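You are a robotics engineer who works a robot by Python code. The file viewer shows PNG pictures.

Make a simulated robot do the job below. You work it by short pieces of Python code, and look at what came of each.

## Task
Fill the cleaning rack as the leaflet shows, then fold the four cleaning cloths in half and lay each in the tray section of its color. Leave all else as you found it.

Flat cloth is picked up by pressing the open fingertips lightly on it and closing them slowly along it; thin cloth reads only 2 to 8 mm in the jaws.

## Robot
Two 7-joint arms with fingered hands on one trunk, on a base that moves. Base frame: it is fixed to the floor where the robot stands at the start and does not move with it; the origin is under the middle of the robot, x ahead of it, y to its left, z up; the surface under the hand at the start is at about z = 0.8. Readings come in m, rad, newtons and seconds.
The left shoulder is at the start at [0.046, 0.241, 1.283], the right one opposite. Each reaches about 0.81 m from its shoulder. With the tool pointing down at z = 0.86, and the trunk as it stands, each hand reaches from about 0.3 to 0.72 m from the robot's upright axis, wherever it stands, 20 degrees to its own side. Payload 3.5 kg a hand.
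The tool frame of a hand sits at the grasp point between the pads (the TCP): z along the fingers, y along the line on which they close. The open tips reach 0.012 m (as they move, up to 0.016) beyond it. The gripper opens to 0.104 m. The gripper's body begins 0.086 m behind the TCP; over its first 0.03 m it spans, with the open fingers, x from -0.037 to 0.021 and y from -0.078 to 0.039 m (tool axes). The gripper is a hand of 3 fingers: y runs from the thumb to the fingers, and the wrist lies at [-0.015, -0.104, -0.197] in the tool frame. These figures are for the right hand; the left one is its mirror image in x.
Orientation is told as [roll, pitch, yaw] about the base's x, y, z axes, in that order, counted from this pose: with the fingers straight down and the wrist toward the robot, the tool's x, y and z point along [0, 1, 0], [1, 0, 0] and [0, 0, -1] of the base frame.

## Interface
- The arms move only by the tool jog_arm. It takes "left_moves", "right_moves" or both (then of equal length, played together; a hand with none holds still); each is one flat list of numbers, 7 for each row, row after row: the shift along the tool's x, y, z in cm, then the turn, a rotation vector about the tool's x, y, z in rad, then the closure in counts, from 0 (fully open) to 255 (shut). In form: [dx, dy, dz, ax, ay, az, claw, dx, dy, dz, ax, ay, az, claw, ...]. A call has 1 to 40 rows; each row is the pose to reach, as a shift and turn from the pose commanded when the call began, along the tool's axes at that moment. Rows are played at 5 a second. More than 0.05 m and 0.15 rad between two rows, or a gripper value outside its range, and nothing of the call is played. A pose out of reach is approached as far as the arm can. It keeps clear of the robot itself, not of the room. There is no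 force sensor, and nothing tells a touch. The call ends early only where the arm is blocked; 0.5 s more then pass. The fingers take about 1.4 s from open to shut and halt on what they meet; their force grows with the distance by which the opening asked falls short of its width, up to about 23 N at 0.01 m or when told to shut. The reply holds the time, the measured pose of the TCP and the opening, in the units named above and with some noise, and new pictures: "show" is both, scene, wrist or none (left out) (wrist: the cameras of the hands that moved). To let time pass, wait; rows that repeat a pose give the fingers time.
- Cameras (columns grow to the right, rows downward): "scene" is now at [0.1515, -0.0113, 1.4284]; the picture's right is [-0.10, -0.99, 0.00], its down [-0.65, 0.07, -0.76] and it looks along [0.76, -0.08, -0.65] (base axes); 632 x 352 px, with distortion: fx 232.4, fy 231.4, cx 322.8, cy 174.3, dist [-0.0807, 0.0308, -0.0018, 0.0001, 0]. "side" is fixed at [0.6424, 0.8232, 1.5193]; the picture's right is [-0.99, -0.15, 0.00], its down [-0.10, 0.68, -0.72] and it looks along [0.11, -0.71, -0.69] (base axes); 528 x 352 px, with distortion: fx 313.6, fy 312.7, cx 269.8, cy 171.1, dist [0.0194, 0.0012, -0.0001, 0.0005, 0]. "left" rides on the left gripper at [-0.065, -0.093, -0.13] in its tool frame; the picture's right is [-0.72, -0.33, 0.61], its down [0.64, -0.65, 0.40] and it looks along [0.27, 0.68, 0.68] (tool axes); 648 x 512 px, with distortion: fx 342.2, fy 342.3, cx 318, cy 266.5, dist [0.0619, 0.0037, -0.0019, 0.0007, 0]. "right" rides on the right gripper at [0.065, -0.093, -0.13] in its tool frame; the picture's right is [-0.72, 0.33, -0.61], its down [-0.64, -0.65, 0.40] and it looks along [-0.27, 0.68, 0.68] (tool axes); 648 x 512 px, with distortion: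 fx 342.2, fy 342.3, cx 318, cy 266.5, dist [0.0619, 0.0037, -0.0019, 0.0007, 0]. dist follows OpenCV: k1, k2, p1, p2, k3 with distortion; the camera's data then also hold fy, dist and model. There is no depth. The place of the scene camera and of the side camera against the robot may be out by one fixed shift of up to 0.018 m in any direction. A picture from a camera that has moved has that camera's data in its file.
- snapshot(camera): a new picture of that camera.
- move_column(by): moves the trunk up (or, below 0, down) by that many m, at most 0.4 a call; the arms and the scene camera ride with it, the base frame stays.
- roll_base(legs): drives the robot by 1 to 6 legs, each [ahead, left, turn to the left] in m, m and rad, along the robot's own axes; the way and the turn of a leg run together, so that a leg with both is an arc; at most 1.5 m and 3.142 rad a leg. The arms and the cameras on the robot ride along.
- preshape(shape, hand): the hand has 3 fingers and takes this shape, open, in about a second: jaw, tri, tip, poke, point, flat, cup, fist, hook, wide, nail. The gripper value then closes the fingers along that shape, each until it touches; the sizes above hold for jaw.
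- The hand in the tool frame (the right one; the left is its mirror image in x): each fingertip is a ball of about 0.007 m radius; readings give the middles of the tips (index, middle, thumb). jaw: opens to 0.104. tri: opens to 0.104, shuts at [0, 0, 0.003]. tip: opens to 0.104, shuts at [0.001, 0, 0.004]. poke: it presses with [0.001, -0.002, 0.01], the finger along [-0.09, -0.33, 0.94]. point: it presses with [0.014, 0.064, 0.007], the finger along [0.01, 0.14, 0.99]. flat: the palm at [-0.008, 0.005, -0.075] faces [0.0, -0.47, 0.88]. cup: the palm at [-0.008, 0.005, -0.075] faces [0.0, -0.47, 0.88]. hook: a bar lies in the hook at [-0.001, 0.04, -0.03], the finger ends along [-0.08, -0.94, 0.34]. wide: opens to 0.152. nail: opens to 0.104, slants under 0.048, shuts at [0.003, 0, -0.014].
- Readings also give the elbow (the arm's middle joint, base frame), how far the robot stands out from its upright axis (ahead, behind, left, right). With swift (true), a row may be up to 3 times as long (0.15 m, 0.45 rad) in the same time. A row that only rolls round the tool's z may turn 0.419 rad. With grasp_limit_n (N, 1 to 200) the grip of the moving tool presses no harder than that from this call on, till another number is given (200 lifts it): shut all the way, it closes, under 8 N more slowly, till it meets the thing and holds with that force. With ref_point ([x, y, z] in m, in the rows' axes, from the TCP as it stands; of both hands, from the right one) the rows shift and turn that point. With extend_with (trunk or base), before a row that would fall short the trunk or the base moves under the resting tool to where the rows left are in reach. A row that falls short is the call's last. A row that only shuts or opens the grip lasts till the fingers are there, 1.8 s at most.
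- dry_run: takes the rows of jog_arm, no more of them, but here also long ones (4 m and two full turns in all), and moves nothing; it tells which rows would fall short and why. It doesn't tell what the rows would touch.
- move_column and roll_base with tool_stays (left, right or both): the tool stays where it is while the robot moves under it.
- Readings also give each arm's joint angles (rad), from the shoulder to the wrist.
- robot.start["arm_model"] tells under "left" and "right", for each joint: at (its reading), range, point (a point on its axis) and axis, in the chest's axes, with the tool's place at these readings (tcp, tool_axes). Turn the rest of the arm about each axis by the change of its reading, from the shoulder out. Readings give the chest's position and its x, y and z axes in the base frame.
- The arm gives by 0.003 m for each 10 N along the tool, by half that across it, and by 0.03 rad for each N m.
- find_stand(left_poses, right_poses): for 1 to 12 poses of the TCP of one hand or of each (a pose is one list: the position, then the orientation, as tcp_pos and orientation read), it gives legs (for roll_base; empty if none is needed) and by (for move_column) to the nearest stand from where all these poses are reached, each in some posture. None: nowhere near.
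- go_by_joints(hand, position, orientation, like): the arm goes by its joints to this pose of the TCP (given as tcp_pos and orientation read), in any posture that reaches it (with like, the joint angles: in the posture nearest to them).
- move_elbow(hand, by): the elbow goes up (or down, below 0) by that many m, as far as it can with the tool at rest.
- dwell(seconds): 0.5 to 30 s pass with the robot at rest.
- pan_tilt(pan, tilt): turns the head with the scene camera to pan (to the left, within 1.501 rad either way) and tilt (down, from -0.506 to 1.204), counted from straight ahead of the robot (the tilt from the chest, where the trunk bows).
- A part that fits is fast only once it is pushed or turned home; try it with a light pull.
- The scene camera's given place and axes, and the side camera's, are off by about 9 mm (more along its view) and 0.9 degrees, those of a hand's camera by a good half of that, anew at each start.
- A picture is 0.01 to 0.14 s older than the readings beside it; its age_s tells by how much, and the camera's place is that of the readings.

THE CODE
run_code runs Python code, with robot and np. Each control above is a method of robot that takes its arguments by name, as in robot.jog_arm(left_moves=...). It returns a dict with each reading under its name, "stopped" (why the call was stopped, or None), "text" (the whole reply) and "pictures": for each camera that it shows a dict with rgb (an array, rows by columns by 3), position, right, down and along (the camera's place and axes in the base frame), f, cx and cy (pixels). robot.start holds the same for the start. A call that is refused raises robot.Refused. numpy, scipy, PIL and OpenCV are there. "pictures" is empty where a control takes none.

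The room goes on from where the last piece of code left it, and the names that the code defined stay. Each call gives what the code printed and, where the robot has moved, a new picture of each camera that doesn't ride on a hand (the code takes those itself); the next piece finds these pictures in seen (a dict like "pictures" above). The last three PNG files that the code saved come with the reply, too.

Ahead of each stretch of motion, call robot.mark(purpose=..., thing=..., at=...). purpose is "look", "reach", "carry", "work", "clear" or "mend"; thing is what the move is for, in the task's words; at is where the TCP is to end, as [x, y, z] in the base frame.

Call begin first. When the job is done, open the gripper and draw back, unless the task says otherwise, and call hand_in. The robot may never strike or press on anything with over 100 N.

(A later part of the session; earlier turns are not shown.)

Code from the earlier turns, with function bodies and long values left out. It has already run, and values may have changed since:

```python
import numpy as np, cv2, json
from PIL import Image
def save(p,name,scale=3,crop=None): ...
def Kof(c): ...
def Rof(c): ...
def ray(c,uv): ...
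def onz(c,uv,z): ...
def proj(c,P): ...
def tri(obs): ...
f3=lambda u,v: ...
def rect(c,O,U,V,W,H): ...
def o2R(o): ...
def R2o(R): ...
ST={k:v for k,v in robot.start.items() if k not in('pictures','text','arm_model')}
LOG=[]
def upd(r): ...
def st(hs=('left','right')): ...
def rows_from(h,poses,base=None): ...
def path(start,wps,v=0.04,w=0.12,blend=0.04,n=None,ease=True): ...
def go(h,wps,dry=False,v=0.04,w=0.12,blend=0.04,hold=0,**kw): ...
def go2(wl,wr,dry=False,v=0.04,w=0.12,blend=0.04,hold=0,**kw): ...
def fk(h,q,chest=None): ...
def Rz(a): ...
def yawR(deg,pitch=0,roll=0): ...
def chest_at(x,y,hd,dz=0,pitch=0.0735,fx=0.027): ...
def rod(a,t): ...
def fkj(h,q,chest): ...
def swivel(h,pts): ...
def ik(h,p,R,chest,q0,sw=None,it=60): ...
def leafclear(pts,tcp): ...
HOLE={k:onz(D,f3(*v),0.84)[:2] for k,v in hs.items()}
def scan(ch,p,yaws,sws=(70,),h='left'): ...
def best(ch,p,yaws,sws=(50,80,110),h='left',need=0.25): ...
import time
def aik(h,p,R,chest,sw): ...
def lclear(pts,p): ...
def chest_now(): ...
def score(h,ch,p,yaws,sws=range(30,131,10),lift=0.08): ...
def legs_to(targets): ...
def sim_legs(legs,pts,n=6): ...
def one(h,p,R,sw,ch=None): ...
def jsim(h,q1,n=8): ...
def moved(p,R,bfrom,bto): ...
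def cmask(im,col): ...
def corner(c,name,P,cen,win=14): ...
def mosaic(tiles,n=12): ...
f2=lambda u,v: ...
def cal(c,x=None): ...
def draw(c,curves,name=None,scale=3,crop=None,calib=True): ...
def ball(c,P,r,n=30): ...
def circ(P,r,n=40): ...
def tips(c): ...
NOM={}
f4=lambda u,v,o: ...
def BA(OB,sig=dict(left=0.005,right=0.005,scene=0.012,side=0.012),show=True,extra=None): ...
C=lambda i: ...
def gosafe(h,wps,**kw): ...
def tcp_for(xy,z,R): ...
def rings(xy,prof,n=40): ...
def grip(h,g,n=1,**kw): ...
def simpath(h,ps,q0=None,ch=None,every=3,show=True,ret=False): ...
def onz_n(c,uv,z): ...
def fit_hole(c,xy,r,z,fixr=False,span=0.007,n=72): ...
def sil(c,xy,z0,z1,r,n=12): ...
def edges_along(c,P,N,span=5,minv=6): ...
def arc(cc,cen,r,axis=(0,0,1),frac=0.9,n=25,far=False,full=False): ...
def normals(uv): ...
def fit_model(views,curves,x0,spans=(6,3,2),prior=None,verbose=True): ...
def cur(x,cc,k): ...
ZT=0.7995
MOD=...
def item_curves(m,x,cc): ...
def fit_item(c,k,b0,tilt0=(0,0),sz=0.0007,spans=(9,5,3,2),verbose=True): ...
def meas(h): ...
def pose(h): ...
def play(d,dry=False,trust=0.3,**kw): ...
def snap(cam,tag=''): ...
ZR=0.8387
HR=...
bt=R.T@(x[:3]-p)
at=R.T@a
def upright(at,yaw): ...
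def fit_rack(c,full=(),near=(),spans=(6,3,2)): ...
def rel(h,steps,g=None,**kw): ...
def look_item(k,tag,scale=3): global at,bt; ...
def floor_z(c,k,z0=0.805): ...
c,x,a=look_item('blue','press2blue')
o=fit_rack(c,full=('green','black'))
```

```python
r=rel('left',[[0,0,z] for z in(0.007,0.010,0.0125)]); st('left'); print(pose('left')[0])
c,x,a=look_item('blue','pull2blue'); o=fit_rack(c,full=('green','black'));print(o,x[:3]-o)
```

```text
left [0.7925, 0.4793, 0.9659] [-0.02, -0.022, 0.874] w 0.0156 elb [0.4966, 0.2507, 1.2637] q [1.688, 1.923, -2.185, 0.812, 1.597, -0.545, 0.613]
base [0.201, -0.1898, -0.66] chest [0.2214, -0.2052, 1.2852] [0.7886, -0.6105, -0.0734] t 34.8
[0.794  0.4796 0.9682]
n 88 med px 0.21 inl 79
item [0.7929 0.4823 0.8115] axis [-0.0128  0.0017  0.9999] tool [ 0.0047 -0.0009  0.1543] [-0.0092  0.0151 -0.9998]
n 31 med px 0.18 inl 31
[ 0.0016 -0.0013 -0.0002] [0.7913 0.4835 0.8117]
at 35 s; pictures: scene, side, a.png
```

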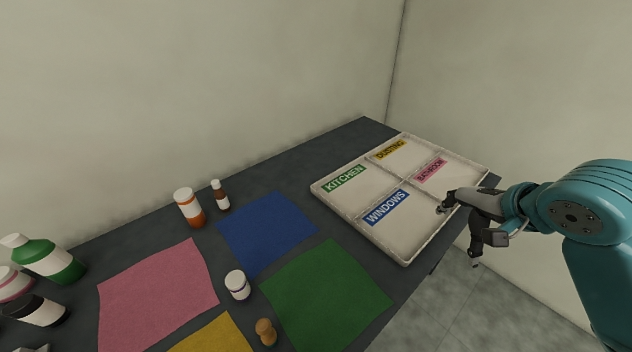

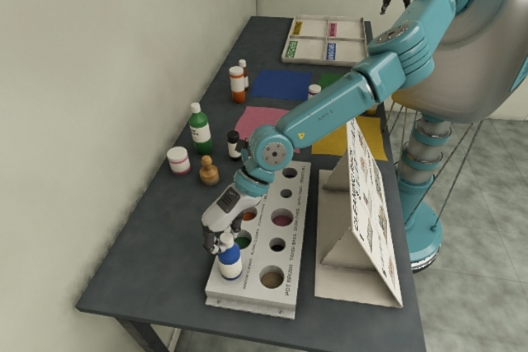

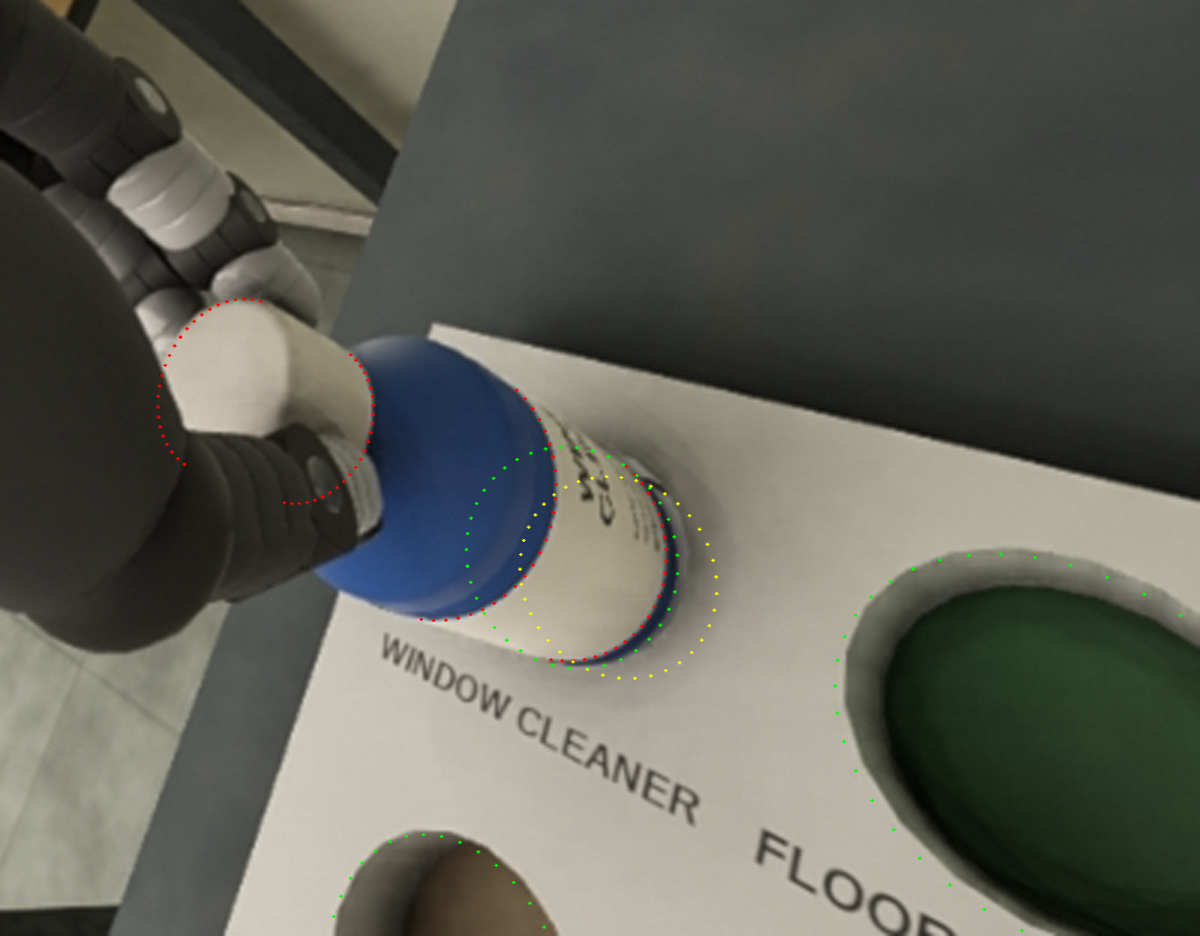

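```python
robot.mark(purpose='carry',thing='blue window cleaner bottle',at=[0.792,0.479,0.962])
r=rel('left',[[0,0,-0.003],[0,0,-0.005]])
robot.mark(purpose='clear',thing='blue window cleaner bottle',at=[0.792,0.479,1.01])
r=grip('left',130); st('left')
def show_model(views,cv,x,cen,half=70,scale=4,name='a.png',n=3):
    ims=[]
    for c in views:
        H,W=c['rgb'].shape[:2]; uv=proj(cal(c),cen)[0].astype(int); x0=int(np.clip(uv[0]-half,0,W-2*half)); y0=int(np.clip(uv[1]-half,0,H-2*half))
        ims.append(draw(c,cv(x,cal(c),0),scale=scale,crop=(x0,y0,x0+2*half,y0+2*half)))
    Image.fromarray(mosaic(ims,min(n,len(ims)))).save(name)
V=[LOG[i] for i in(0,4,9,10)]
xg=fit_model(V,cur,[1.002,0.032,0.029,0.848,0.91,0.0135,0.958,0.98],spans=(8,5,3,2)); print(xg)
show_model(V,cur,xg,[*xg[:2],0.89],n=2,scale=5)
```

```text
left [0.7909, 0.4796, 0.9593] [-0.02, -0.022, 0.874] w 0.0507 elb [0.5022, 0.2499, 1.2575] q [1.709, 1.918, -2.218, 0.803, 1.606, -0.532, 0.611]
base [0.201, -0.1898, -0.66] chest [0.2212, -0.2054, 1.2853] [0.7886, -0.6105, -0.0733] t 37.2
n 361 med px 0.28 inl 338
[1.0024 0.0332 0.0294 0.8559 0.915  0.0128 0.96   0.9818]
at 37 s; pictures: scene, side, a.png
```

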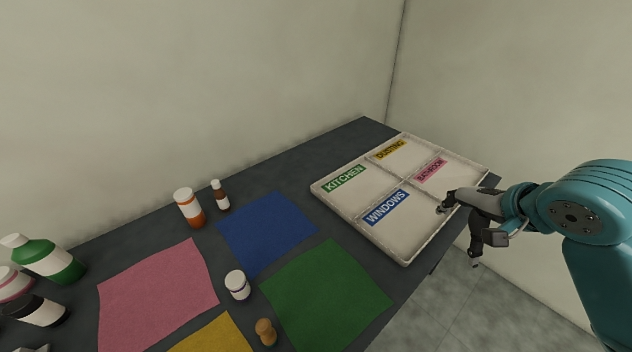

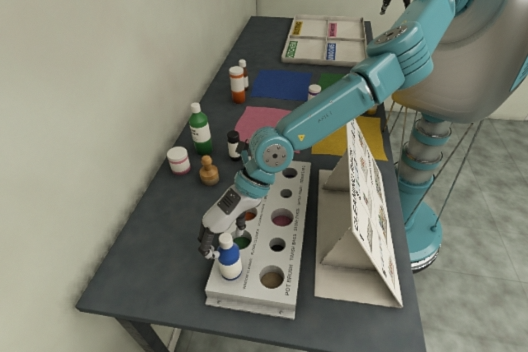

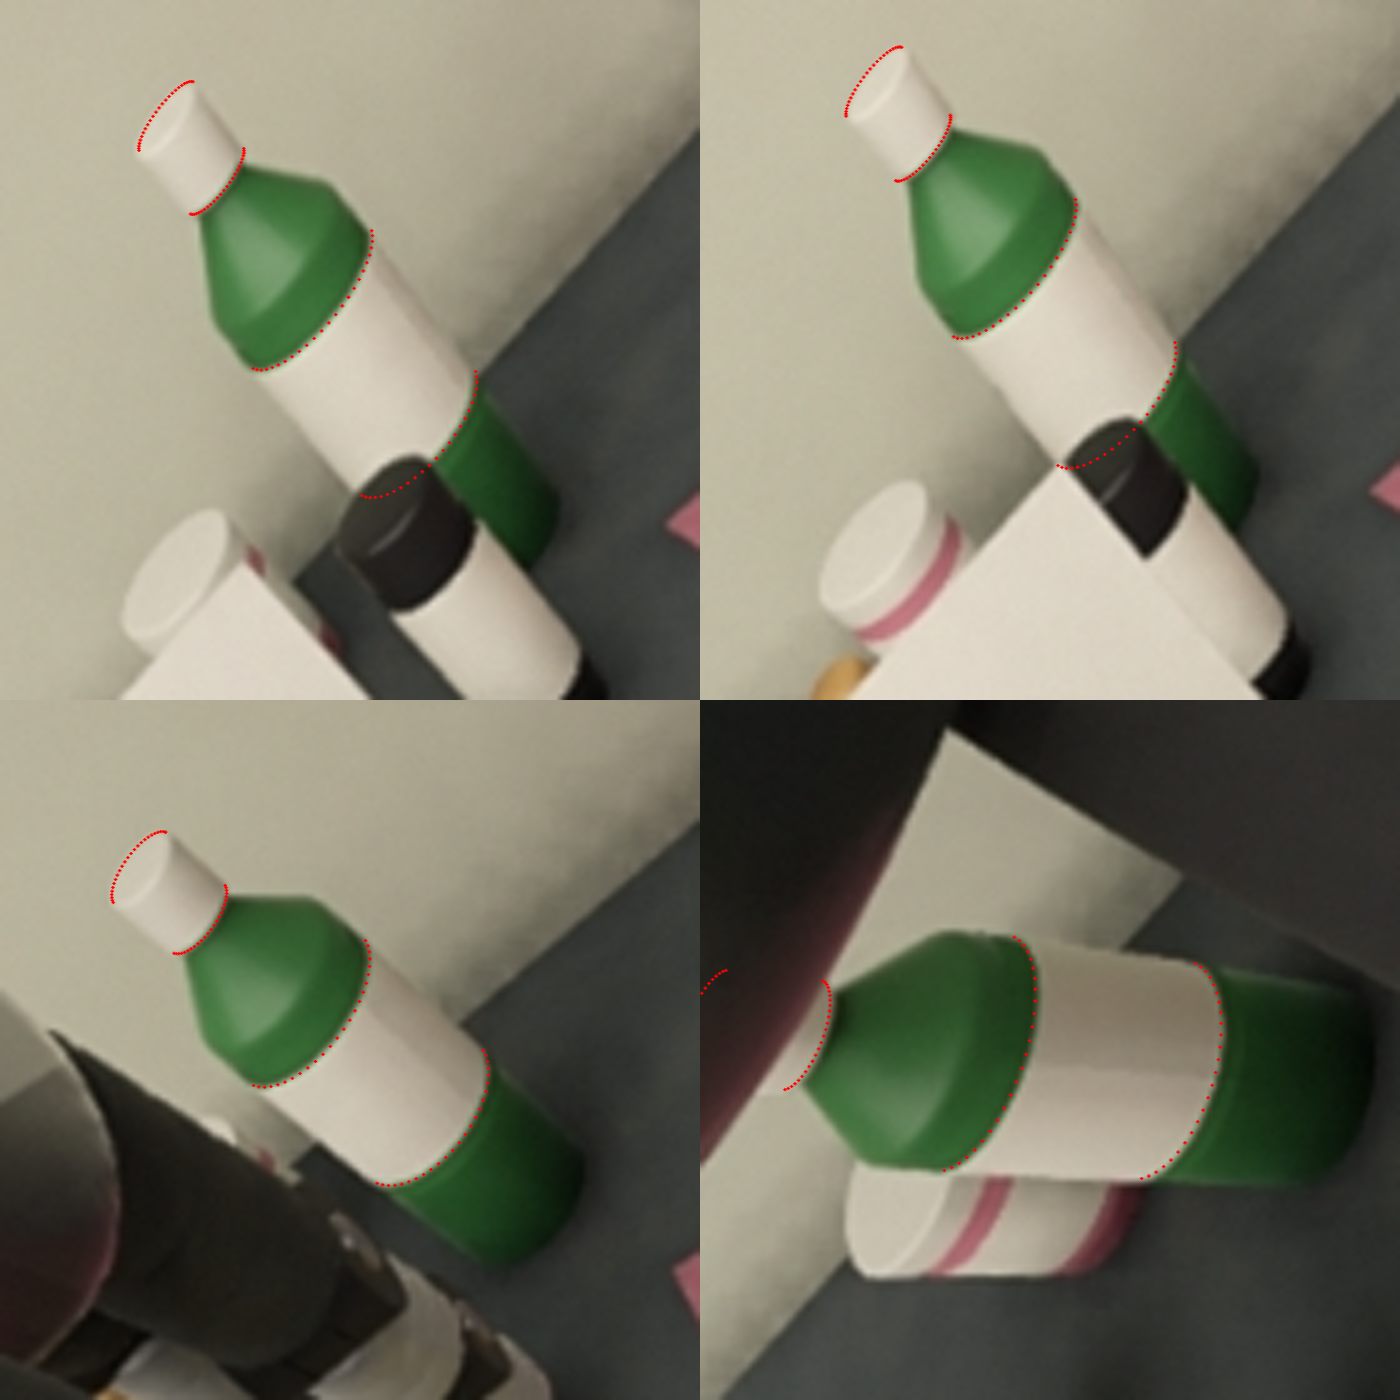

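```python
def via_tcp(c,pR=None):
    p,R=pR or c['tcp']; n=NOM[c['cam']]; d=dict(c); d['position']=p+R@n['position']; d['right'],d['down'],d['along']=Rof(n)@R.T; return d
for i,c in enumerate(LOG):
    if c['tag'] in('liftblue2','overblue','inblue','pullblue') and c['cam']=='left':
        p,R=c['tcp']; x,a=fit_item(via_tcp(c),'blue',p+R@bt,(R@at)[:2],verbose=False); print(c['tag'],R.T@(x[:3]+a*0.151-p),R.T@(x[:3]-p))
MOD['green']=dict(rings=[(xg[3]-ZT,xg[2],0),(xg[4]-ZT,xg[2],0),(xg[6]-ZT,0.0134,0),(xg[7]-ZT,0.0134,1)],h=xg[7]-ZT,r=0.029)
Rg=yawR(10); t=tcp_for(xg[:2],0.974,Rg); p=pose('left')[0]
wps=[(p+[0,-0.003,0.055],),([0.86,0.27,1.04],yawR(35)),(t+[-0.02,0.03,0.06],Rg),(t+[0,0,0.025],Rg,135)]
simpath('left',path((*pose('left'),130),wps),every=4)
robot.mark(purpose='reach',thing='green floor cleaner bottle',at=[float(v) for v in t])
r=gosafe('left',wps); st('left')
def aim(k,xy,tag,z=None,spans=(9,5,3,2),scale=3):
    time.sleep(0.3); c=snap('left',tag); cv=via_tcp(c,pose('left')); m=MOD[k]; z=ZT if z is None else z
    f=lambda x,cc,_:item_curves(m,np.r_[x,0,0],cc)
    x=fit_model([cv],f,np.r_[xy[:2],z],spans=spans,prior=lambda x:np.array([(x[2]-z)/0.0007]*4)); print('aim',k,x,'shift',(x[:2]-xy[:2])*1000)
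    draw(cv,f(x,cal(cv),0),'a.png',scale,(220,200,560,500)); return x
xa=aim('green',xg,'pregreen')
```

```text
liftblue2 [0.0034 0.0016 0.0035] [ 0.0064 -0.0019  0.1544]
overblue [0.0029 0.0013 0.0036] [ 0.0056 -0.0009  0.1545]
inblue [0.0034 0.0013 0.0035] [ 0.0052 -0.0012  0.1545]
pullblue [0.0035 0.0013 0.0034] [ 0.0047 -0.0014  0.1544]
[0.79 0.48 0.98] sw 118 elb [0.49 0.25 1.27] c 0.155 m 0.48 e 0.000 [ 1.63  1.94 -2.08  0.84  1.57 -0.59  0.61]
[0.84 0.35 1.03] sw 110 elb [0.48 0.26 1.31] c 0.202 m 0.55 e 0.000 [ 1.36  2.02 -1.66  1.39  1.19 -0.81  1.01]
[0.9  0.2  1.04] sw 103 elb [0.54 0.23 1.3 ] c 0.213 m 0.76 e 0.000 [ 1.36  1.8  -1.53  1.51  1.08 -0.95  1.07]
[0.98 0.06 1.03] sw 96 elb [0.62 0.16 1.27] c 0.194 m 1.07 e 0.000 [ 1.39  1.42 -1.48  1.26  1.1  -0.94  0.88]
[1.   0.03 1.  ] sw 97 elb [0.64 0.13 1.25] c 0.185 m 1.07 e 0.000 [ 1.36  1.29 -1.49  1.11  1.09 -0.88  0.88]
worst [np.float64(0.15486535728955772), np.float64(0.48314689323922666)]
left [1.0003, 0.0306, 0.9984] [-0.005, 0.0, 0.176] w 0.0501 elb [0.6436, 0.131, 1.2514] q [1.349, 1.292, -1.478, 1.127, 1.084, -0.89, 0.89]
base [0.201, -0.1898, -0.66] chest [0.2213, -0.2055, 1.285] [0.7886, -0.6105, -0.0735] t 40.6
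n 102 med px 0.20 inl 94
aim green [1.0021 0.0322 0.7999] shift [-0.2854 -0.9861]
at 41 s; pictures: scene, side, a.png
```

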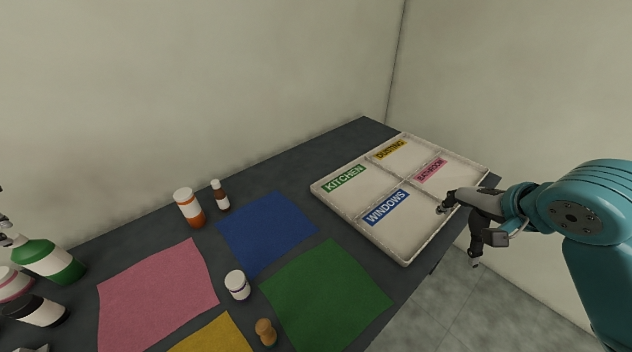

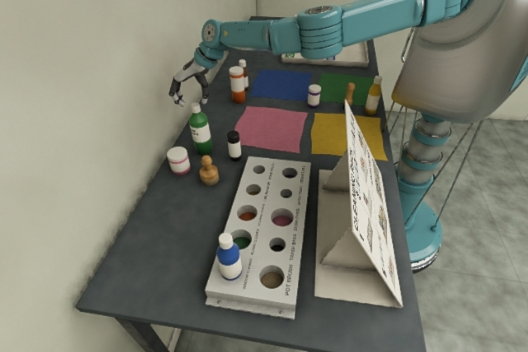

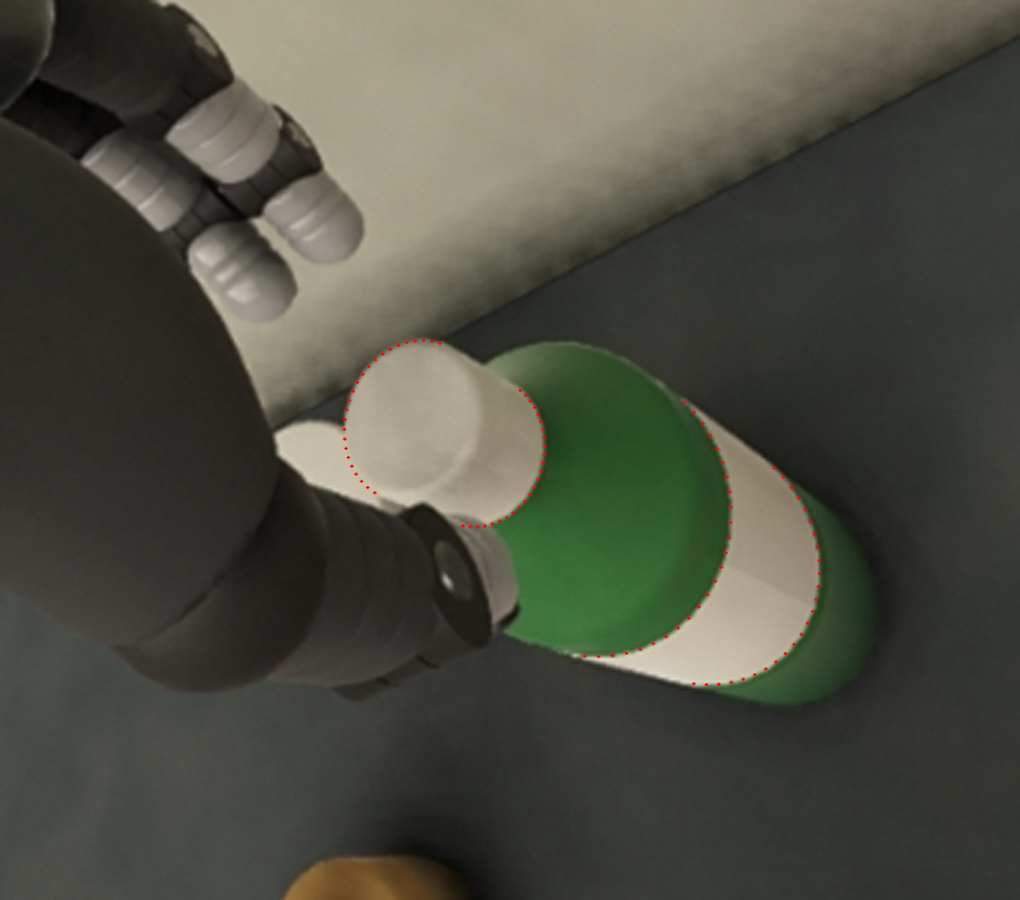

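```python
AX=np.array([0.0033,0.001,0])
def take(k,x,dz=0.0075,gpre=150,lift=0.012,ax=None,tag=None):
    global bt,at
    R=pose('left')[1]; ax=AX if ax is None else np.array(ax)
    t=np.r_[x[:2],x[2]+MOD[k]['h']-dz]-R@ax
    gosafe('left',[(t,R,gpre)],v=0.015)
    grip('left',255); print('w',ST['left_grip_width'],ST['left_fingertips'])
    robot.mark(purpose='carry',thing=NAME[k],at=[float(HOLE[k][0]),float(HOLE[k][1]),float(t[2]+0.009)])
    bt=R.T@(x[:3]-t); at=R.T@np.array([0,0,1.])
    rel('left',[[0,0,z] for z in(0.0005,0.002,0.006,lift)]); print('w',ST['left_grip_width'],ST['left_fingertips'])
    return inhand(k,'lift'+k)
def inhand(k,tag,scale=3,sz=0.001):
    global bt,at
    time.sleep(0.2); c=snap('left',tag); p,R=c['tcp']; cv=via_tcp(c)
    x,a=fit_item(cv,k,p+R@bt,(R@at)[:2],sz=sz); print('in hand: was',bt,'now',R.T@(x[:3]-p),R.T@a); bt=R.T@(x[:3]-p); at=R.T@a
    draw(cv,item_curves(MOD[k],x,cal(cv)),'a.png',scale,(220,200,560,500)); return c
NAME=dict(blue='blue window cleaner bottle',green='green floor cleaner bottle',orange='scouring powder can',yellow='lime remover bottle',brown='wood polish bottle',pot='pot brush',black='trash bags roll',pink='stove paste jar',brush='grout brush',purple='drain tabs jar')
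c=take('green',xa); st('left')
```

```text
w 0.0186 [[-0.0056, 0.0142, 0.0041], [0.0109, 0.0143, 0.0028], [0.0, -0.0206, 0.0032]]
w 0.0175 [[-0.0056, 0.0142, 0.0041], [0.0108, 0.0138, 0.004], [0.0006, -0.0187, 0.0021]]
n 87 med px 0.20 inl 75
in hand: was [0.0036 0.001  0.1748] now [ 0.006  -0.0013  0.1757] [-0.0164  0.018  -0.9997]
left [1.0019, 0.0296, 0.9867] [-0.006, -0.002, 0.176] w 0.0175 elb [0.6426, 0.1271, 1.2468] q [1.316, 1.279, -1.473, 1.114, 1.077, -0.862, 0.906]
base [0.201, -0.1898, -0.66] chest [0.2216, -0.2053, 1.285] [0.7886, -0.6105, -0.0736] t 45.1
at 45 s; pictures: scene, side, a.png
```

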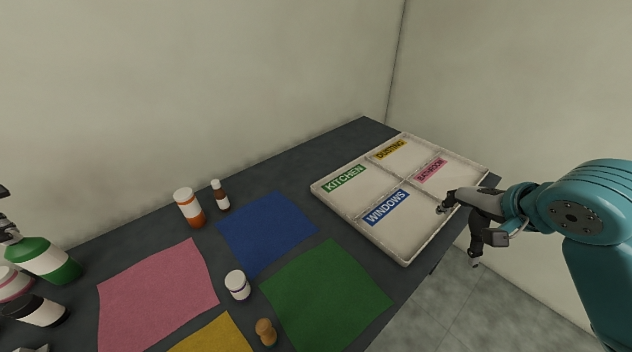

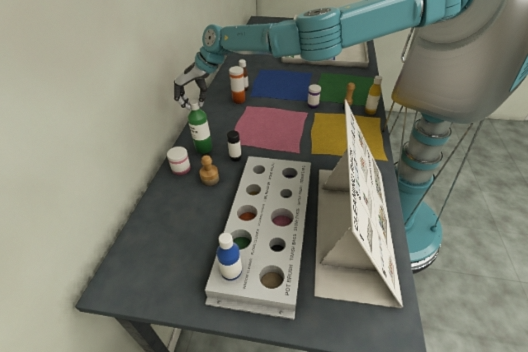

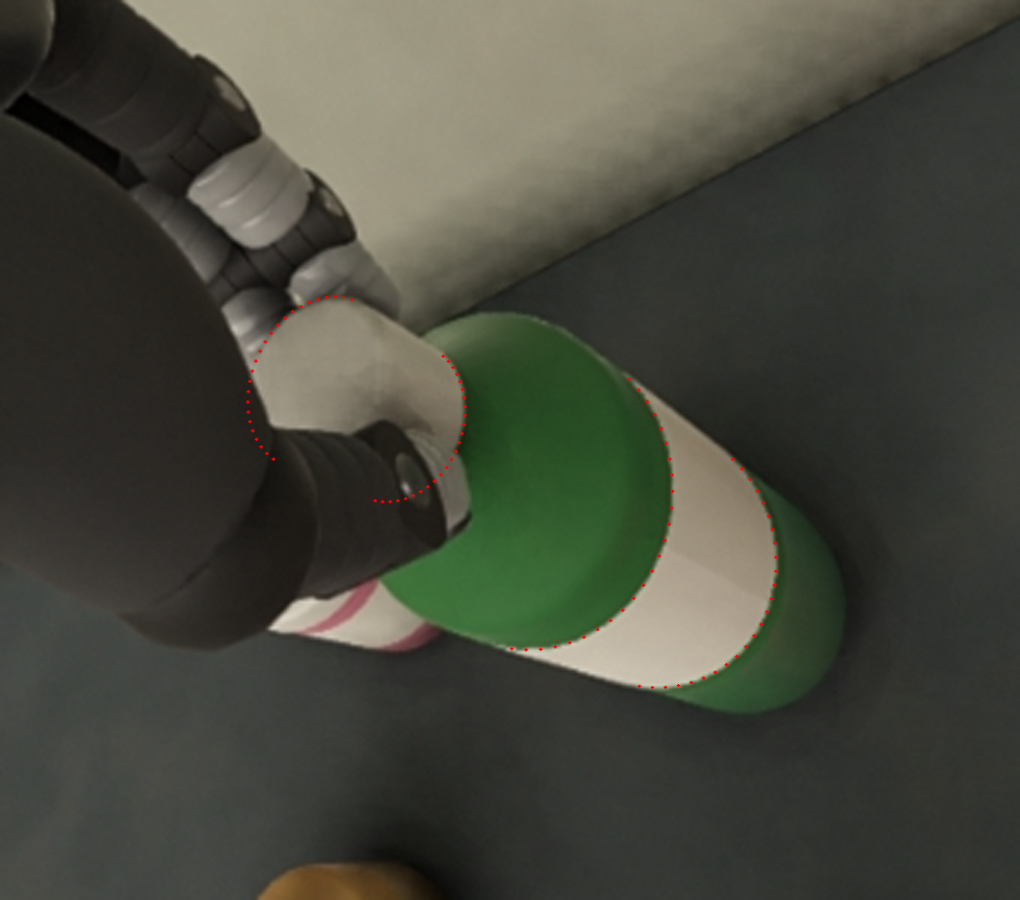

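```python
def over(k,yaw,gap=0.011):
    R=upright(at,yaw); return np.r_[HOLE[k],ZR+gap]-R@bt,R
def align(k,full,tag,scale=3,near=None,crop=(248,200,648,512)):
    global bt,at
    time.sleep(0.3); c=snap('left',tag); p,R=c['tcp']; cv=via_tcp(c)
    x,a=fit_item(cv,k,p+R@bt,(R@at)[:2]); o=fit_rack(cv,full=full,near=(k,) if near is None else near)
    print('tool',R.T@(x[:3]-p),'was',bt,'axis',a,'rack',o*1000); bt=R.T@(x[:3]-p); at=R.T@a
    err=np.r_[HOLE[k],ZR]+o-x[:3]; print('hole - bottom (mm)',err*1000)
    draw(cv,item_curves(MOD[k],x,cal(cv))+[(circ(np.r_[HOLE[j],ZR]+o,HR[j]),(0,255,0)) for j in HOLE]+[(circ(x[:3],MOD[k]['r']),(255,255,0))],'a.png',scale,crop)
    return err
tgt,Rh=over('green',45); p=pose('left')[0]
wps=[([p[0],p[1],1.115],),([0.86,0.25,1.11],upright(at,35)),(tgt+[0.005,-0.02,0.03],Rh),(tgt,Rh)]
simpath('left',path((*pose('left'),255),wps),every=4)
r=gosafe('left',wps,v=0.035); st('left')
err=align('green',('orange','pink','black'),'overgreen')
```

```text
[1.   0.03 1.01] sw 96 elb [0.64 0.13 1.25] c 0.185 m 1.10 e 0.000 [ 1.35  1.29 -1.46  1.14  1.08 -0.91  0.88]
[0.97 0.08 1.11] sw 85 elb [0.61 0.18 1.28] c 0.206 m 0.79 e 0.000 [ 1.55  1.49 -1.37  1.35  1.07 -1.21  0.85]
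[0.89 0.21 1.11] sw 90 elb [0.52 0.25 1.3 ] c 0.221 m 0.69 e 0.000 [ 1.52  1.88 -1.42  1.59  1.07 -1.21  1.  ]
[0.82 0.34 1.07] sw 97 elb [0.45 0.27 1.3 ] c 0.207 m 0.44 e 0.000 [ 1.54  2.12 -1.59  1.54  1.09 -1.02  0.99]
[0.79 0.39 1.03] sw 102 elb [0.44 0.27 1.28] c 0.174 m 0.42 e 0.000 [ 1.59  2.15 -1.78  1.39  1.13 -0.84  0.93]
worst [np.float64(0.1736022586346843), np.float64(0.4091783156621256)]
left [0.7891, 0.3955, 1.0249] [-0.016, -0.015, 0.783] w 0.017 elb [0.4334, 0.2709, 1.2788] q [1.616, 2.159, -1.773, 1.389, 1.126, -0.86, 0.904]
base [0.201, -0.1898, -0.66] chest [0.2215, -0.2052, 1.282] [0.7885, -0.6105, -0.0742] t 49.2
n 88 med px 0.15 inl 76
n 77 med px 0.17 inl 73
tool [ 0.0075 -0.0022  0.1759] was [ 0.006  -0.0013  0.1757] axis [0.0106 0.001  0.9999] rack [ 0.1147 -0.1338  0.4432]
hole - bottom (mm) [ 4.5325 -1.3058 -9.7424]
at 49 s; pictures: scene, side, a.png
```

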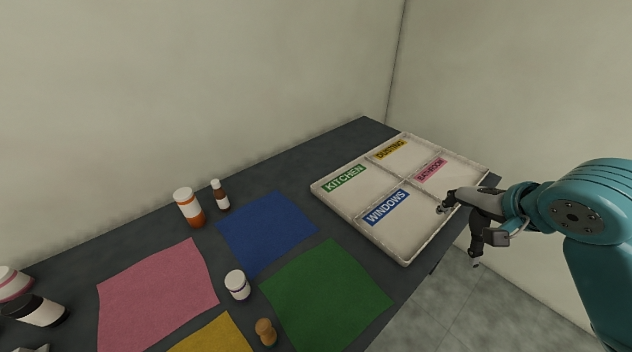

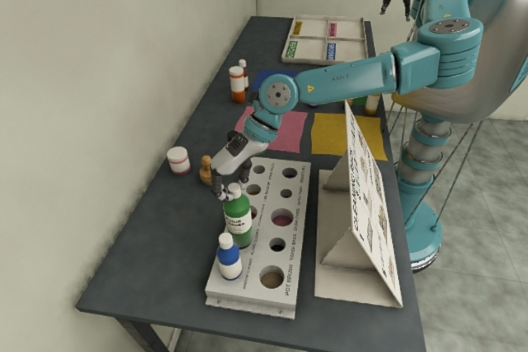

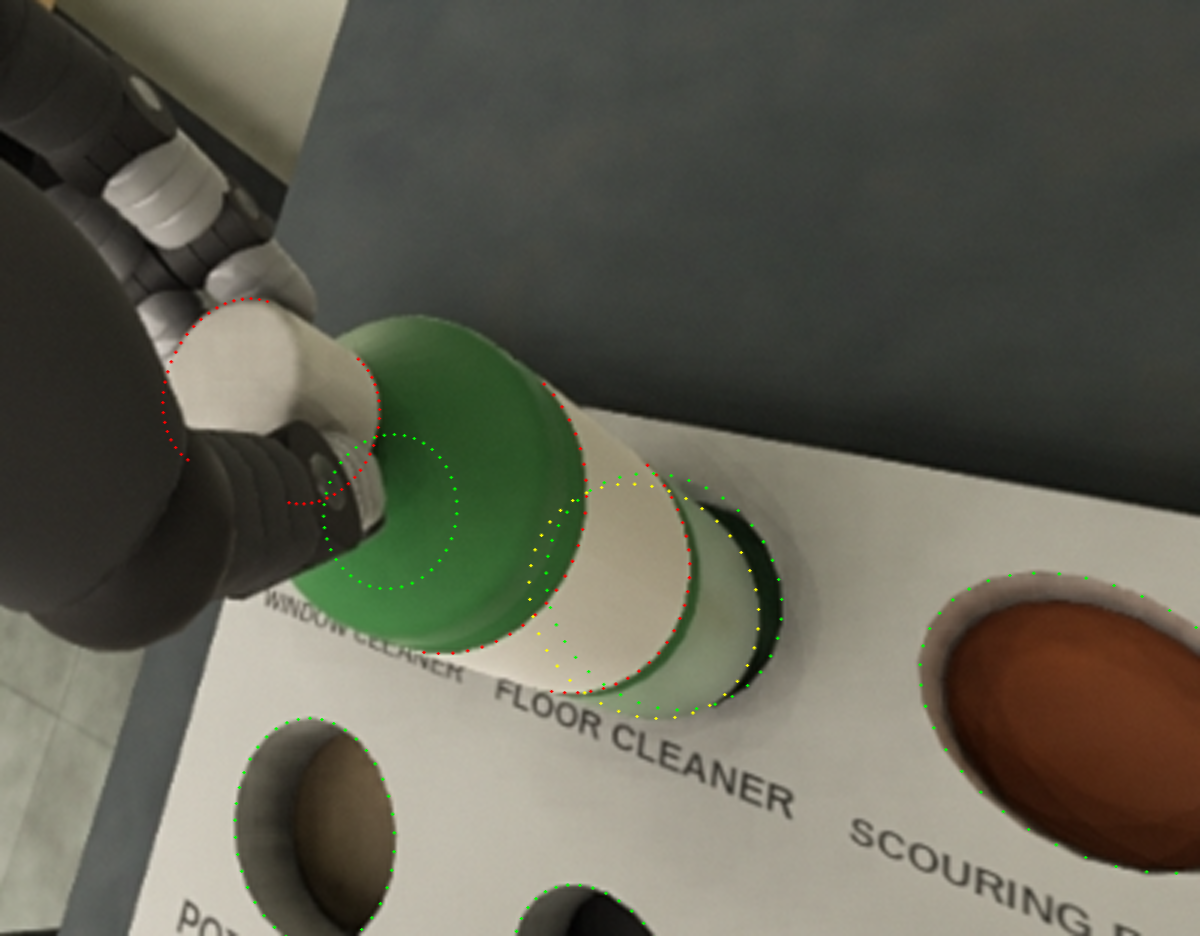

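```python
def insert(k,err,full,near=None,press=0.001,**kw):
    e=np.r_[err[:2],0]; gap=-err[2]
    if np.linalg.norm(e)>0.0016:
        d=max(gap-0.004,0); rel('left',[e*0.8+[0,0,-d*0.5],e+[0,0,-d]])
        err=align(k,full,'over2'+k,near=near,**kw); e=np.r_[err[:2],0]; gap=-err[2]
        if np.linalg.norm(e)>0.002: print('not lined up yet'); return err
    z0=meas('left')[0][2]
    zs=list(np.linspace(0,gap+0.006,int(np.ceil((gap+0.006)/0.004))+1)[1:]); zs[0]*=0.5
    rel('left',[e+[0,0,-z] for z in zs]); dz=z0-meas('left')[0][2]; print('went',dz,'of',zs[-1])
    time.sleep(0.2); c=snap('left','in'+k); p,R=c['tcp']; cv=via_tcp(c); x,a=fit_item(cv,k,p+R@bt,(R@at)[:2],sz=0.003)
    slip=(R.T@(x[:3]-p)-bt); print('shift in hand',slip*1000)
    if dz<zs[-1]-0.002 or slip[2]<-0.003:
        draw(cv,item_curves(MOD[k],x,cal(cv)),'a.png',3,(248,200,648,512)); print('seems blocked'); return err
    rest=0.030-0.006+press
    rel('left',[[0,0,-z] for z in(0.007,0.015,0.021,rest)]); print('total',z0-meas('left')[0][2],'expected',gap+0.030)
    c=snap('left','home'+k); save(c,'a.png',3,(248,200,648,512)); return None
err=insert('green',err,('orange','pink','black')); st('left')
```

```text
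n 88 med px 0.12 inl 75
n 72 med px 0.15 inl 72
tool [ 0.0075 -0.0011  0.1761] was [ 0.0075 -0.0022  0.1759] axis [ 0.0066 -0.0032  1.    ] rack [ 1.2852 -0.9242  1.5714]
hole - bottom (mm) [-1.3438 -1.365  -4.5753]
went 0.011699999999999822 of 0.010575286567839898
n 86 med px 0.16 inl 76
shift in hand [ 0.1534 -0.2476 -0.0025]
total 0.03709999999999991 expected 0.0345752865678399
left [0.7931, 0.3932, 0.9839] [-0.016, -0.015, 0.783] w 0.017 elb [0.4446, 0.2687, 1.2703] q [1.656, 2.11, -1.927, 1.34, 1.089, -0.756, 0.983]
base [0.201, -0.1898, -0.66] chest [0.2215, -0.2052, 1.282] [0.7885, -0.6105, -0.0741] t 52.0
at 52 s; pictures: scene, side, a.png
```

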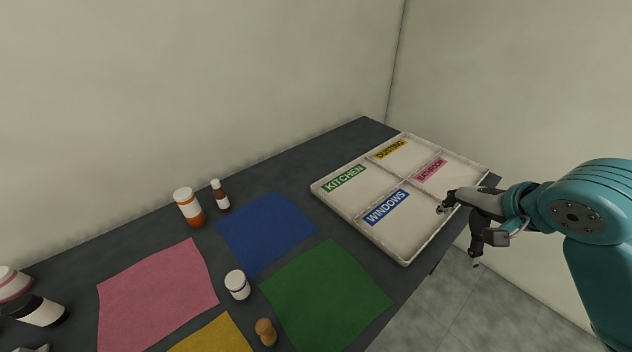

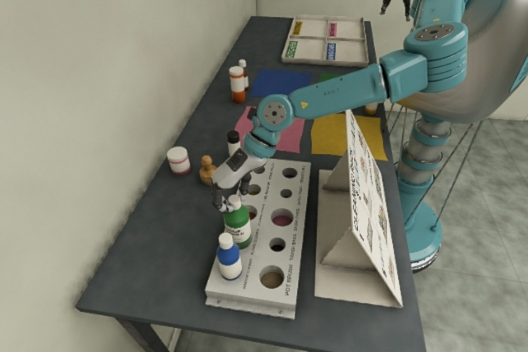

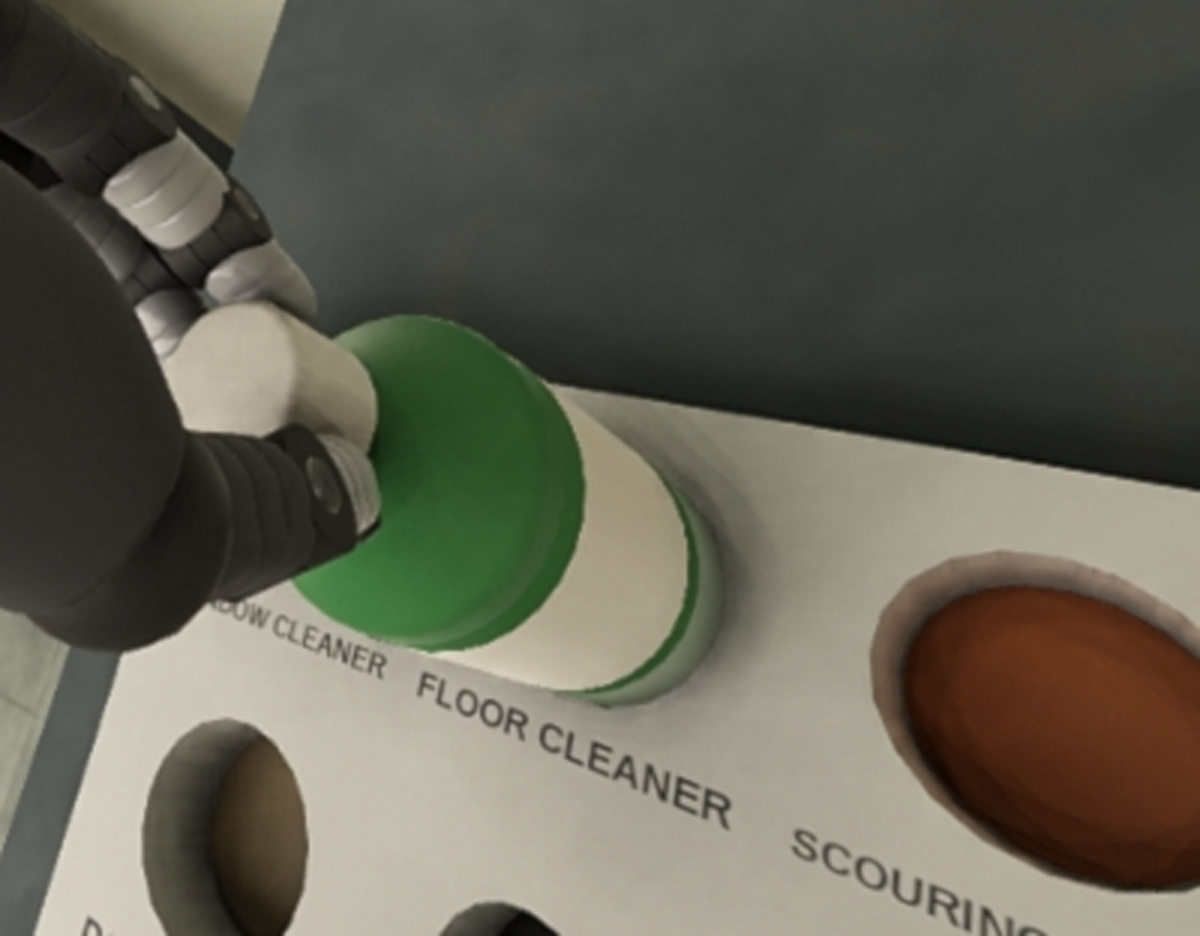

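```python
robot.mark(purpose='clear',thing=NAME['green'],at=[0.793,0.393,1.04])
grip('left',135)
def mk(rs):
    # rs: list of (index of z, index of r, far)
    return lambda x,cc,k:[arc(cc,np.r_[x[:2],x[i]],x[j],far=bool(f)) for i,j,f in rs]
curO=mk([(3,2,0),(4,2,0),(5,6,0),(7,6,1)])
V=[LOG[i] for i in(10,14,15,5,9,1)]
xo=fit_model(V,curO,[0.950,-0.302,0.0267,0.848,0.907,0.918,0.027,0.934],spans=(8,5,3,2)); print(xo)
show_model(V,curO,xo,[*xo[:2],0.88],half=80,scale=3,name='a.png')
V=[LOG[i] for i in(10,14,15,5,1)]
xw=fit_model(V,cur,[0.948,-0.399,0.018,0.812,0.86,0.0125,0.903,0.924],spans=(8,5,3,2)); print(xw)
show_model(V,cur,xw,[*xw[:2],0.87],half=60,scale=4,name='b.png')
V=[LOG[i] for i in(1,5,2,7,3)]
print(tri([(C(1),f2(493,681)),(C(2),f3(1310,748)),(C(3),f3(1135,235))]))
xy_=fit_model(V,cur,[0.413,-0.277,0.021,0.825,0.885,0.0134,0.931,0.952],spans=(8,5,3,2)); print(xy_)
show_model(V,cur,xy_,[*xy_[:2],0.88],half=70,scale=4,name='c.png')
```

```text
n 486 med px 0.34 inl 375
[ 0.9512 -0.3014  0.027   0.8537  0.9124  0.9124  0.0271  0.9359]
n 496 med px 0.26 inl 430
[ 0.949  -0.3979  0.0183  0.8129  0.8607  0.0134  0.9042  0.9253]
(array([ 0.4141, -0.2835,  0.945 ]), [np.float64(0.0010656788754664205), np.float64(0.0013157036358982575), np.float64(0.00037046052648655355)])
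n 428 med px 0.18 inl 395
[ 0.4136 -0.2839  0.0222  0.8238  0.8839  0.0134  0.9277  0.9482]
at 53 s; pictures: scene, side, a.png, b.png, c.png
```

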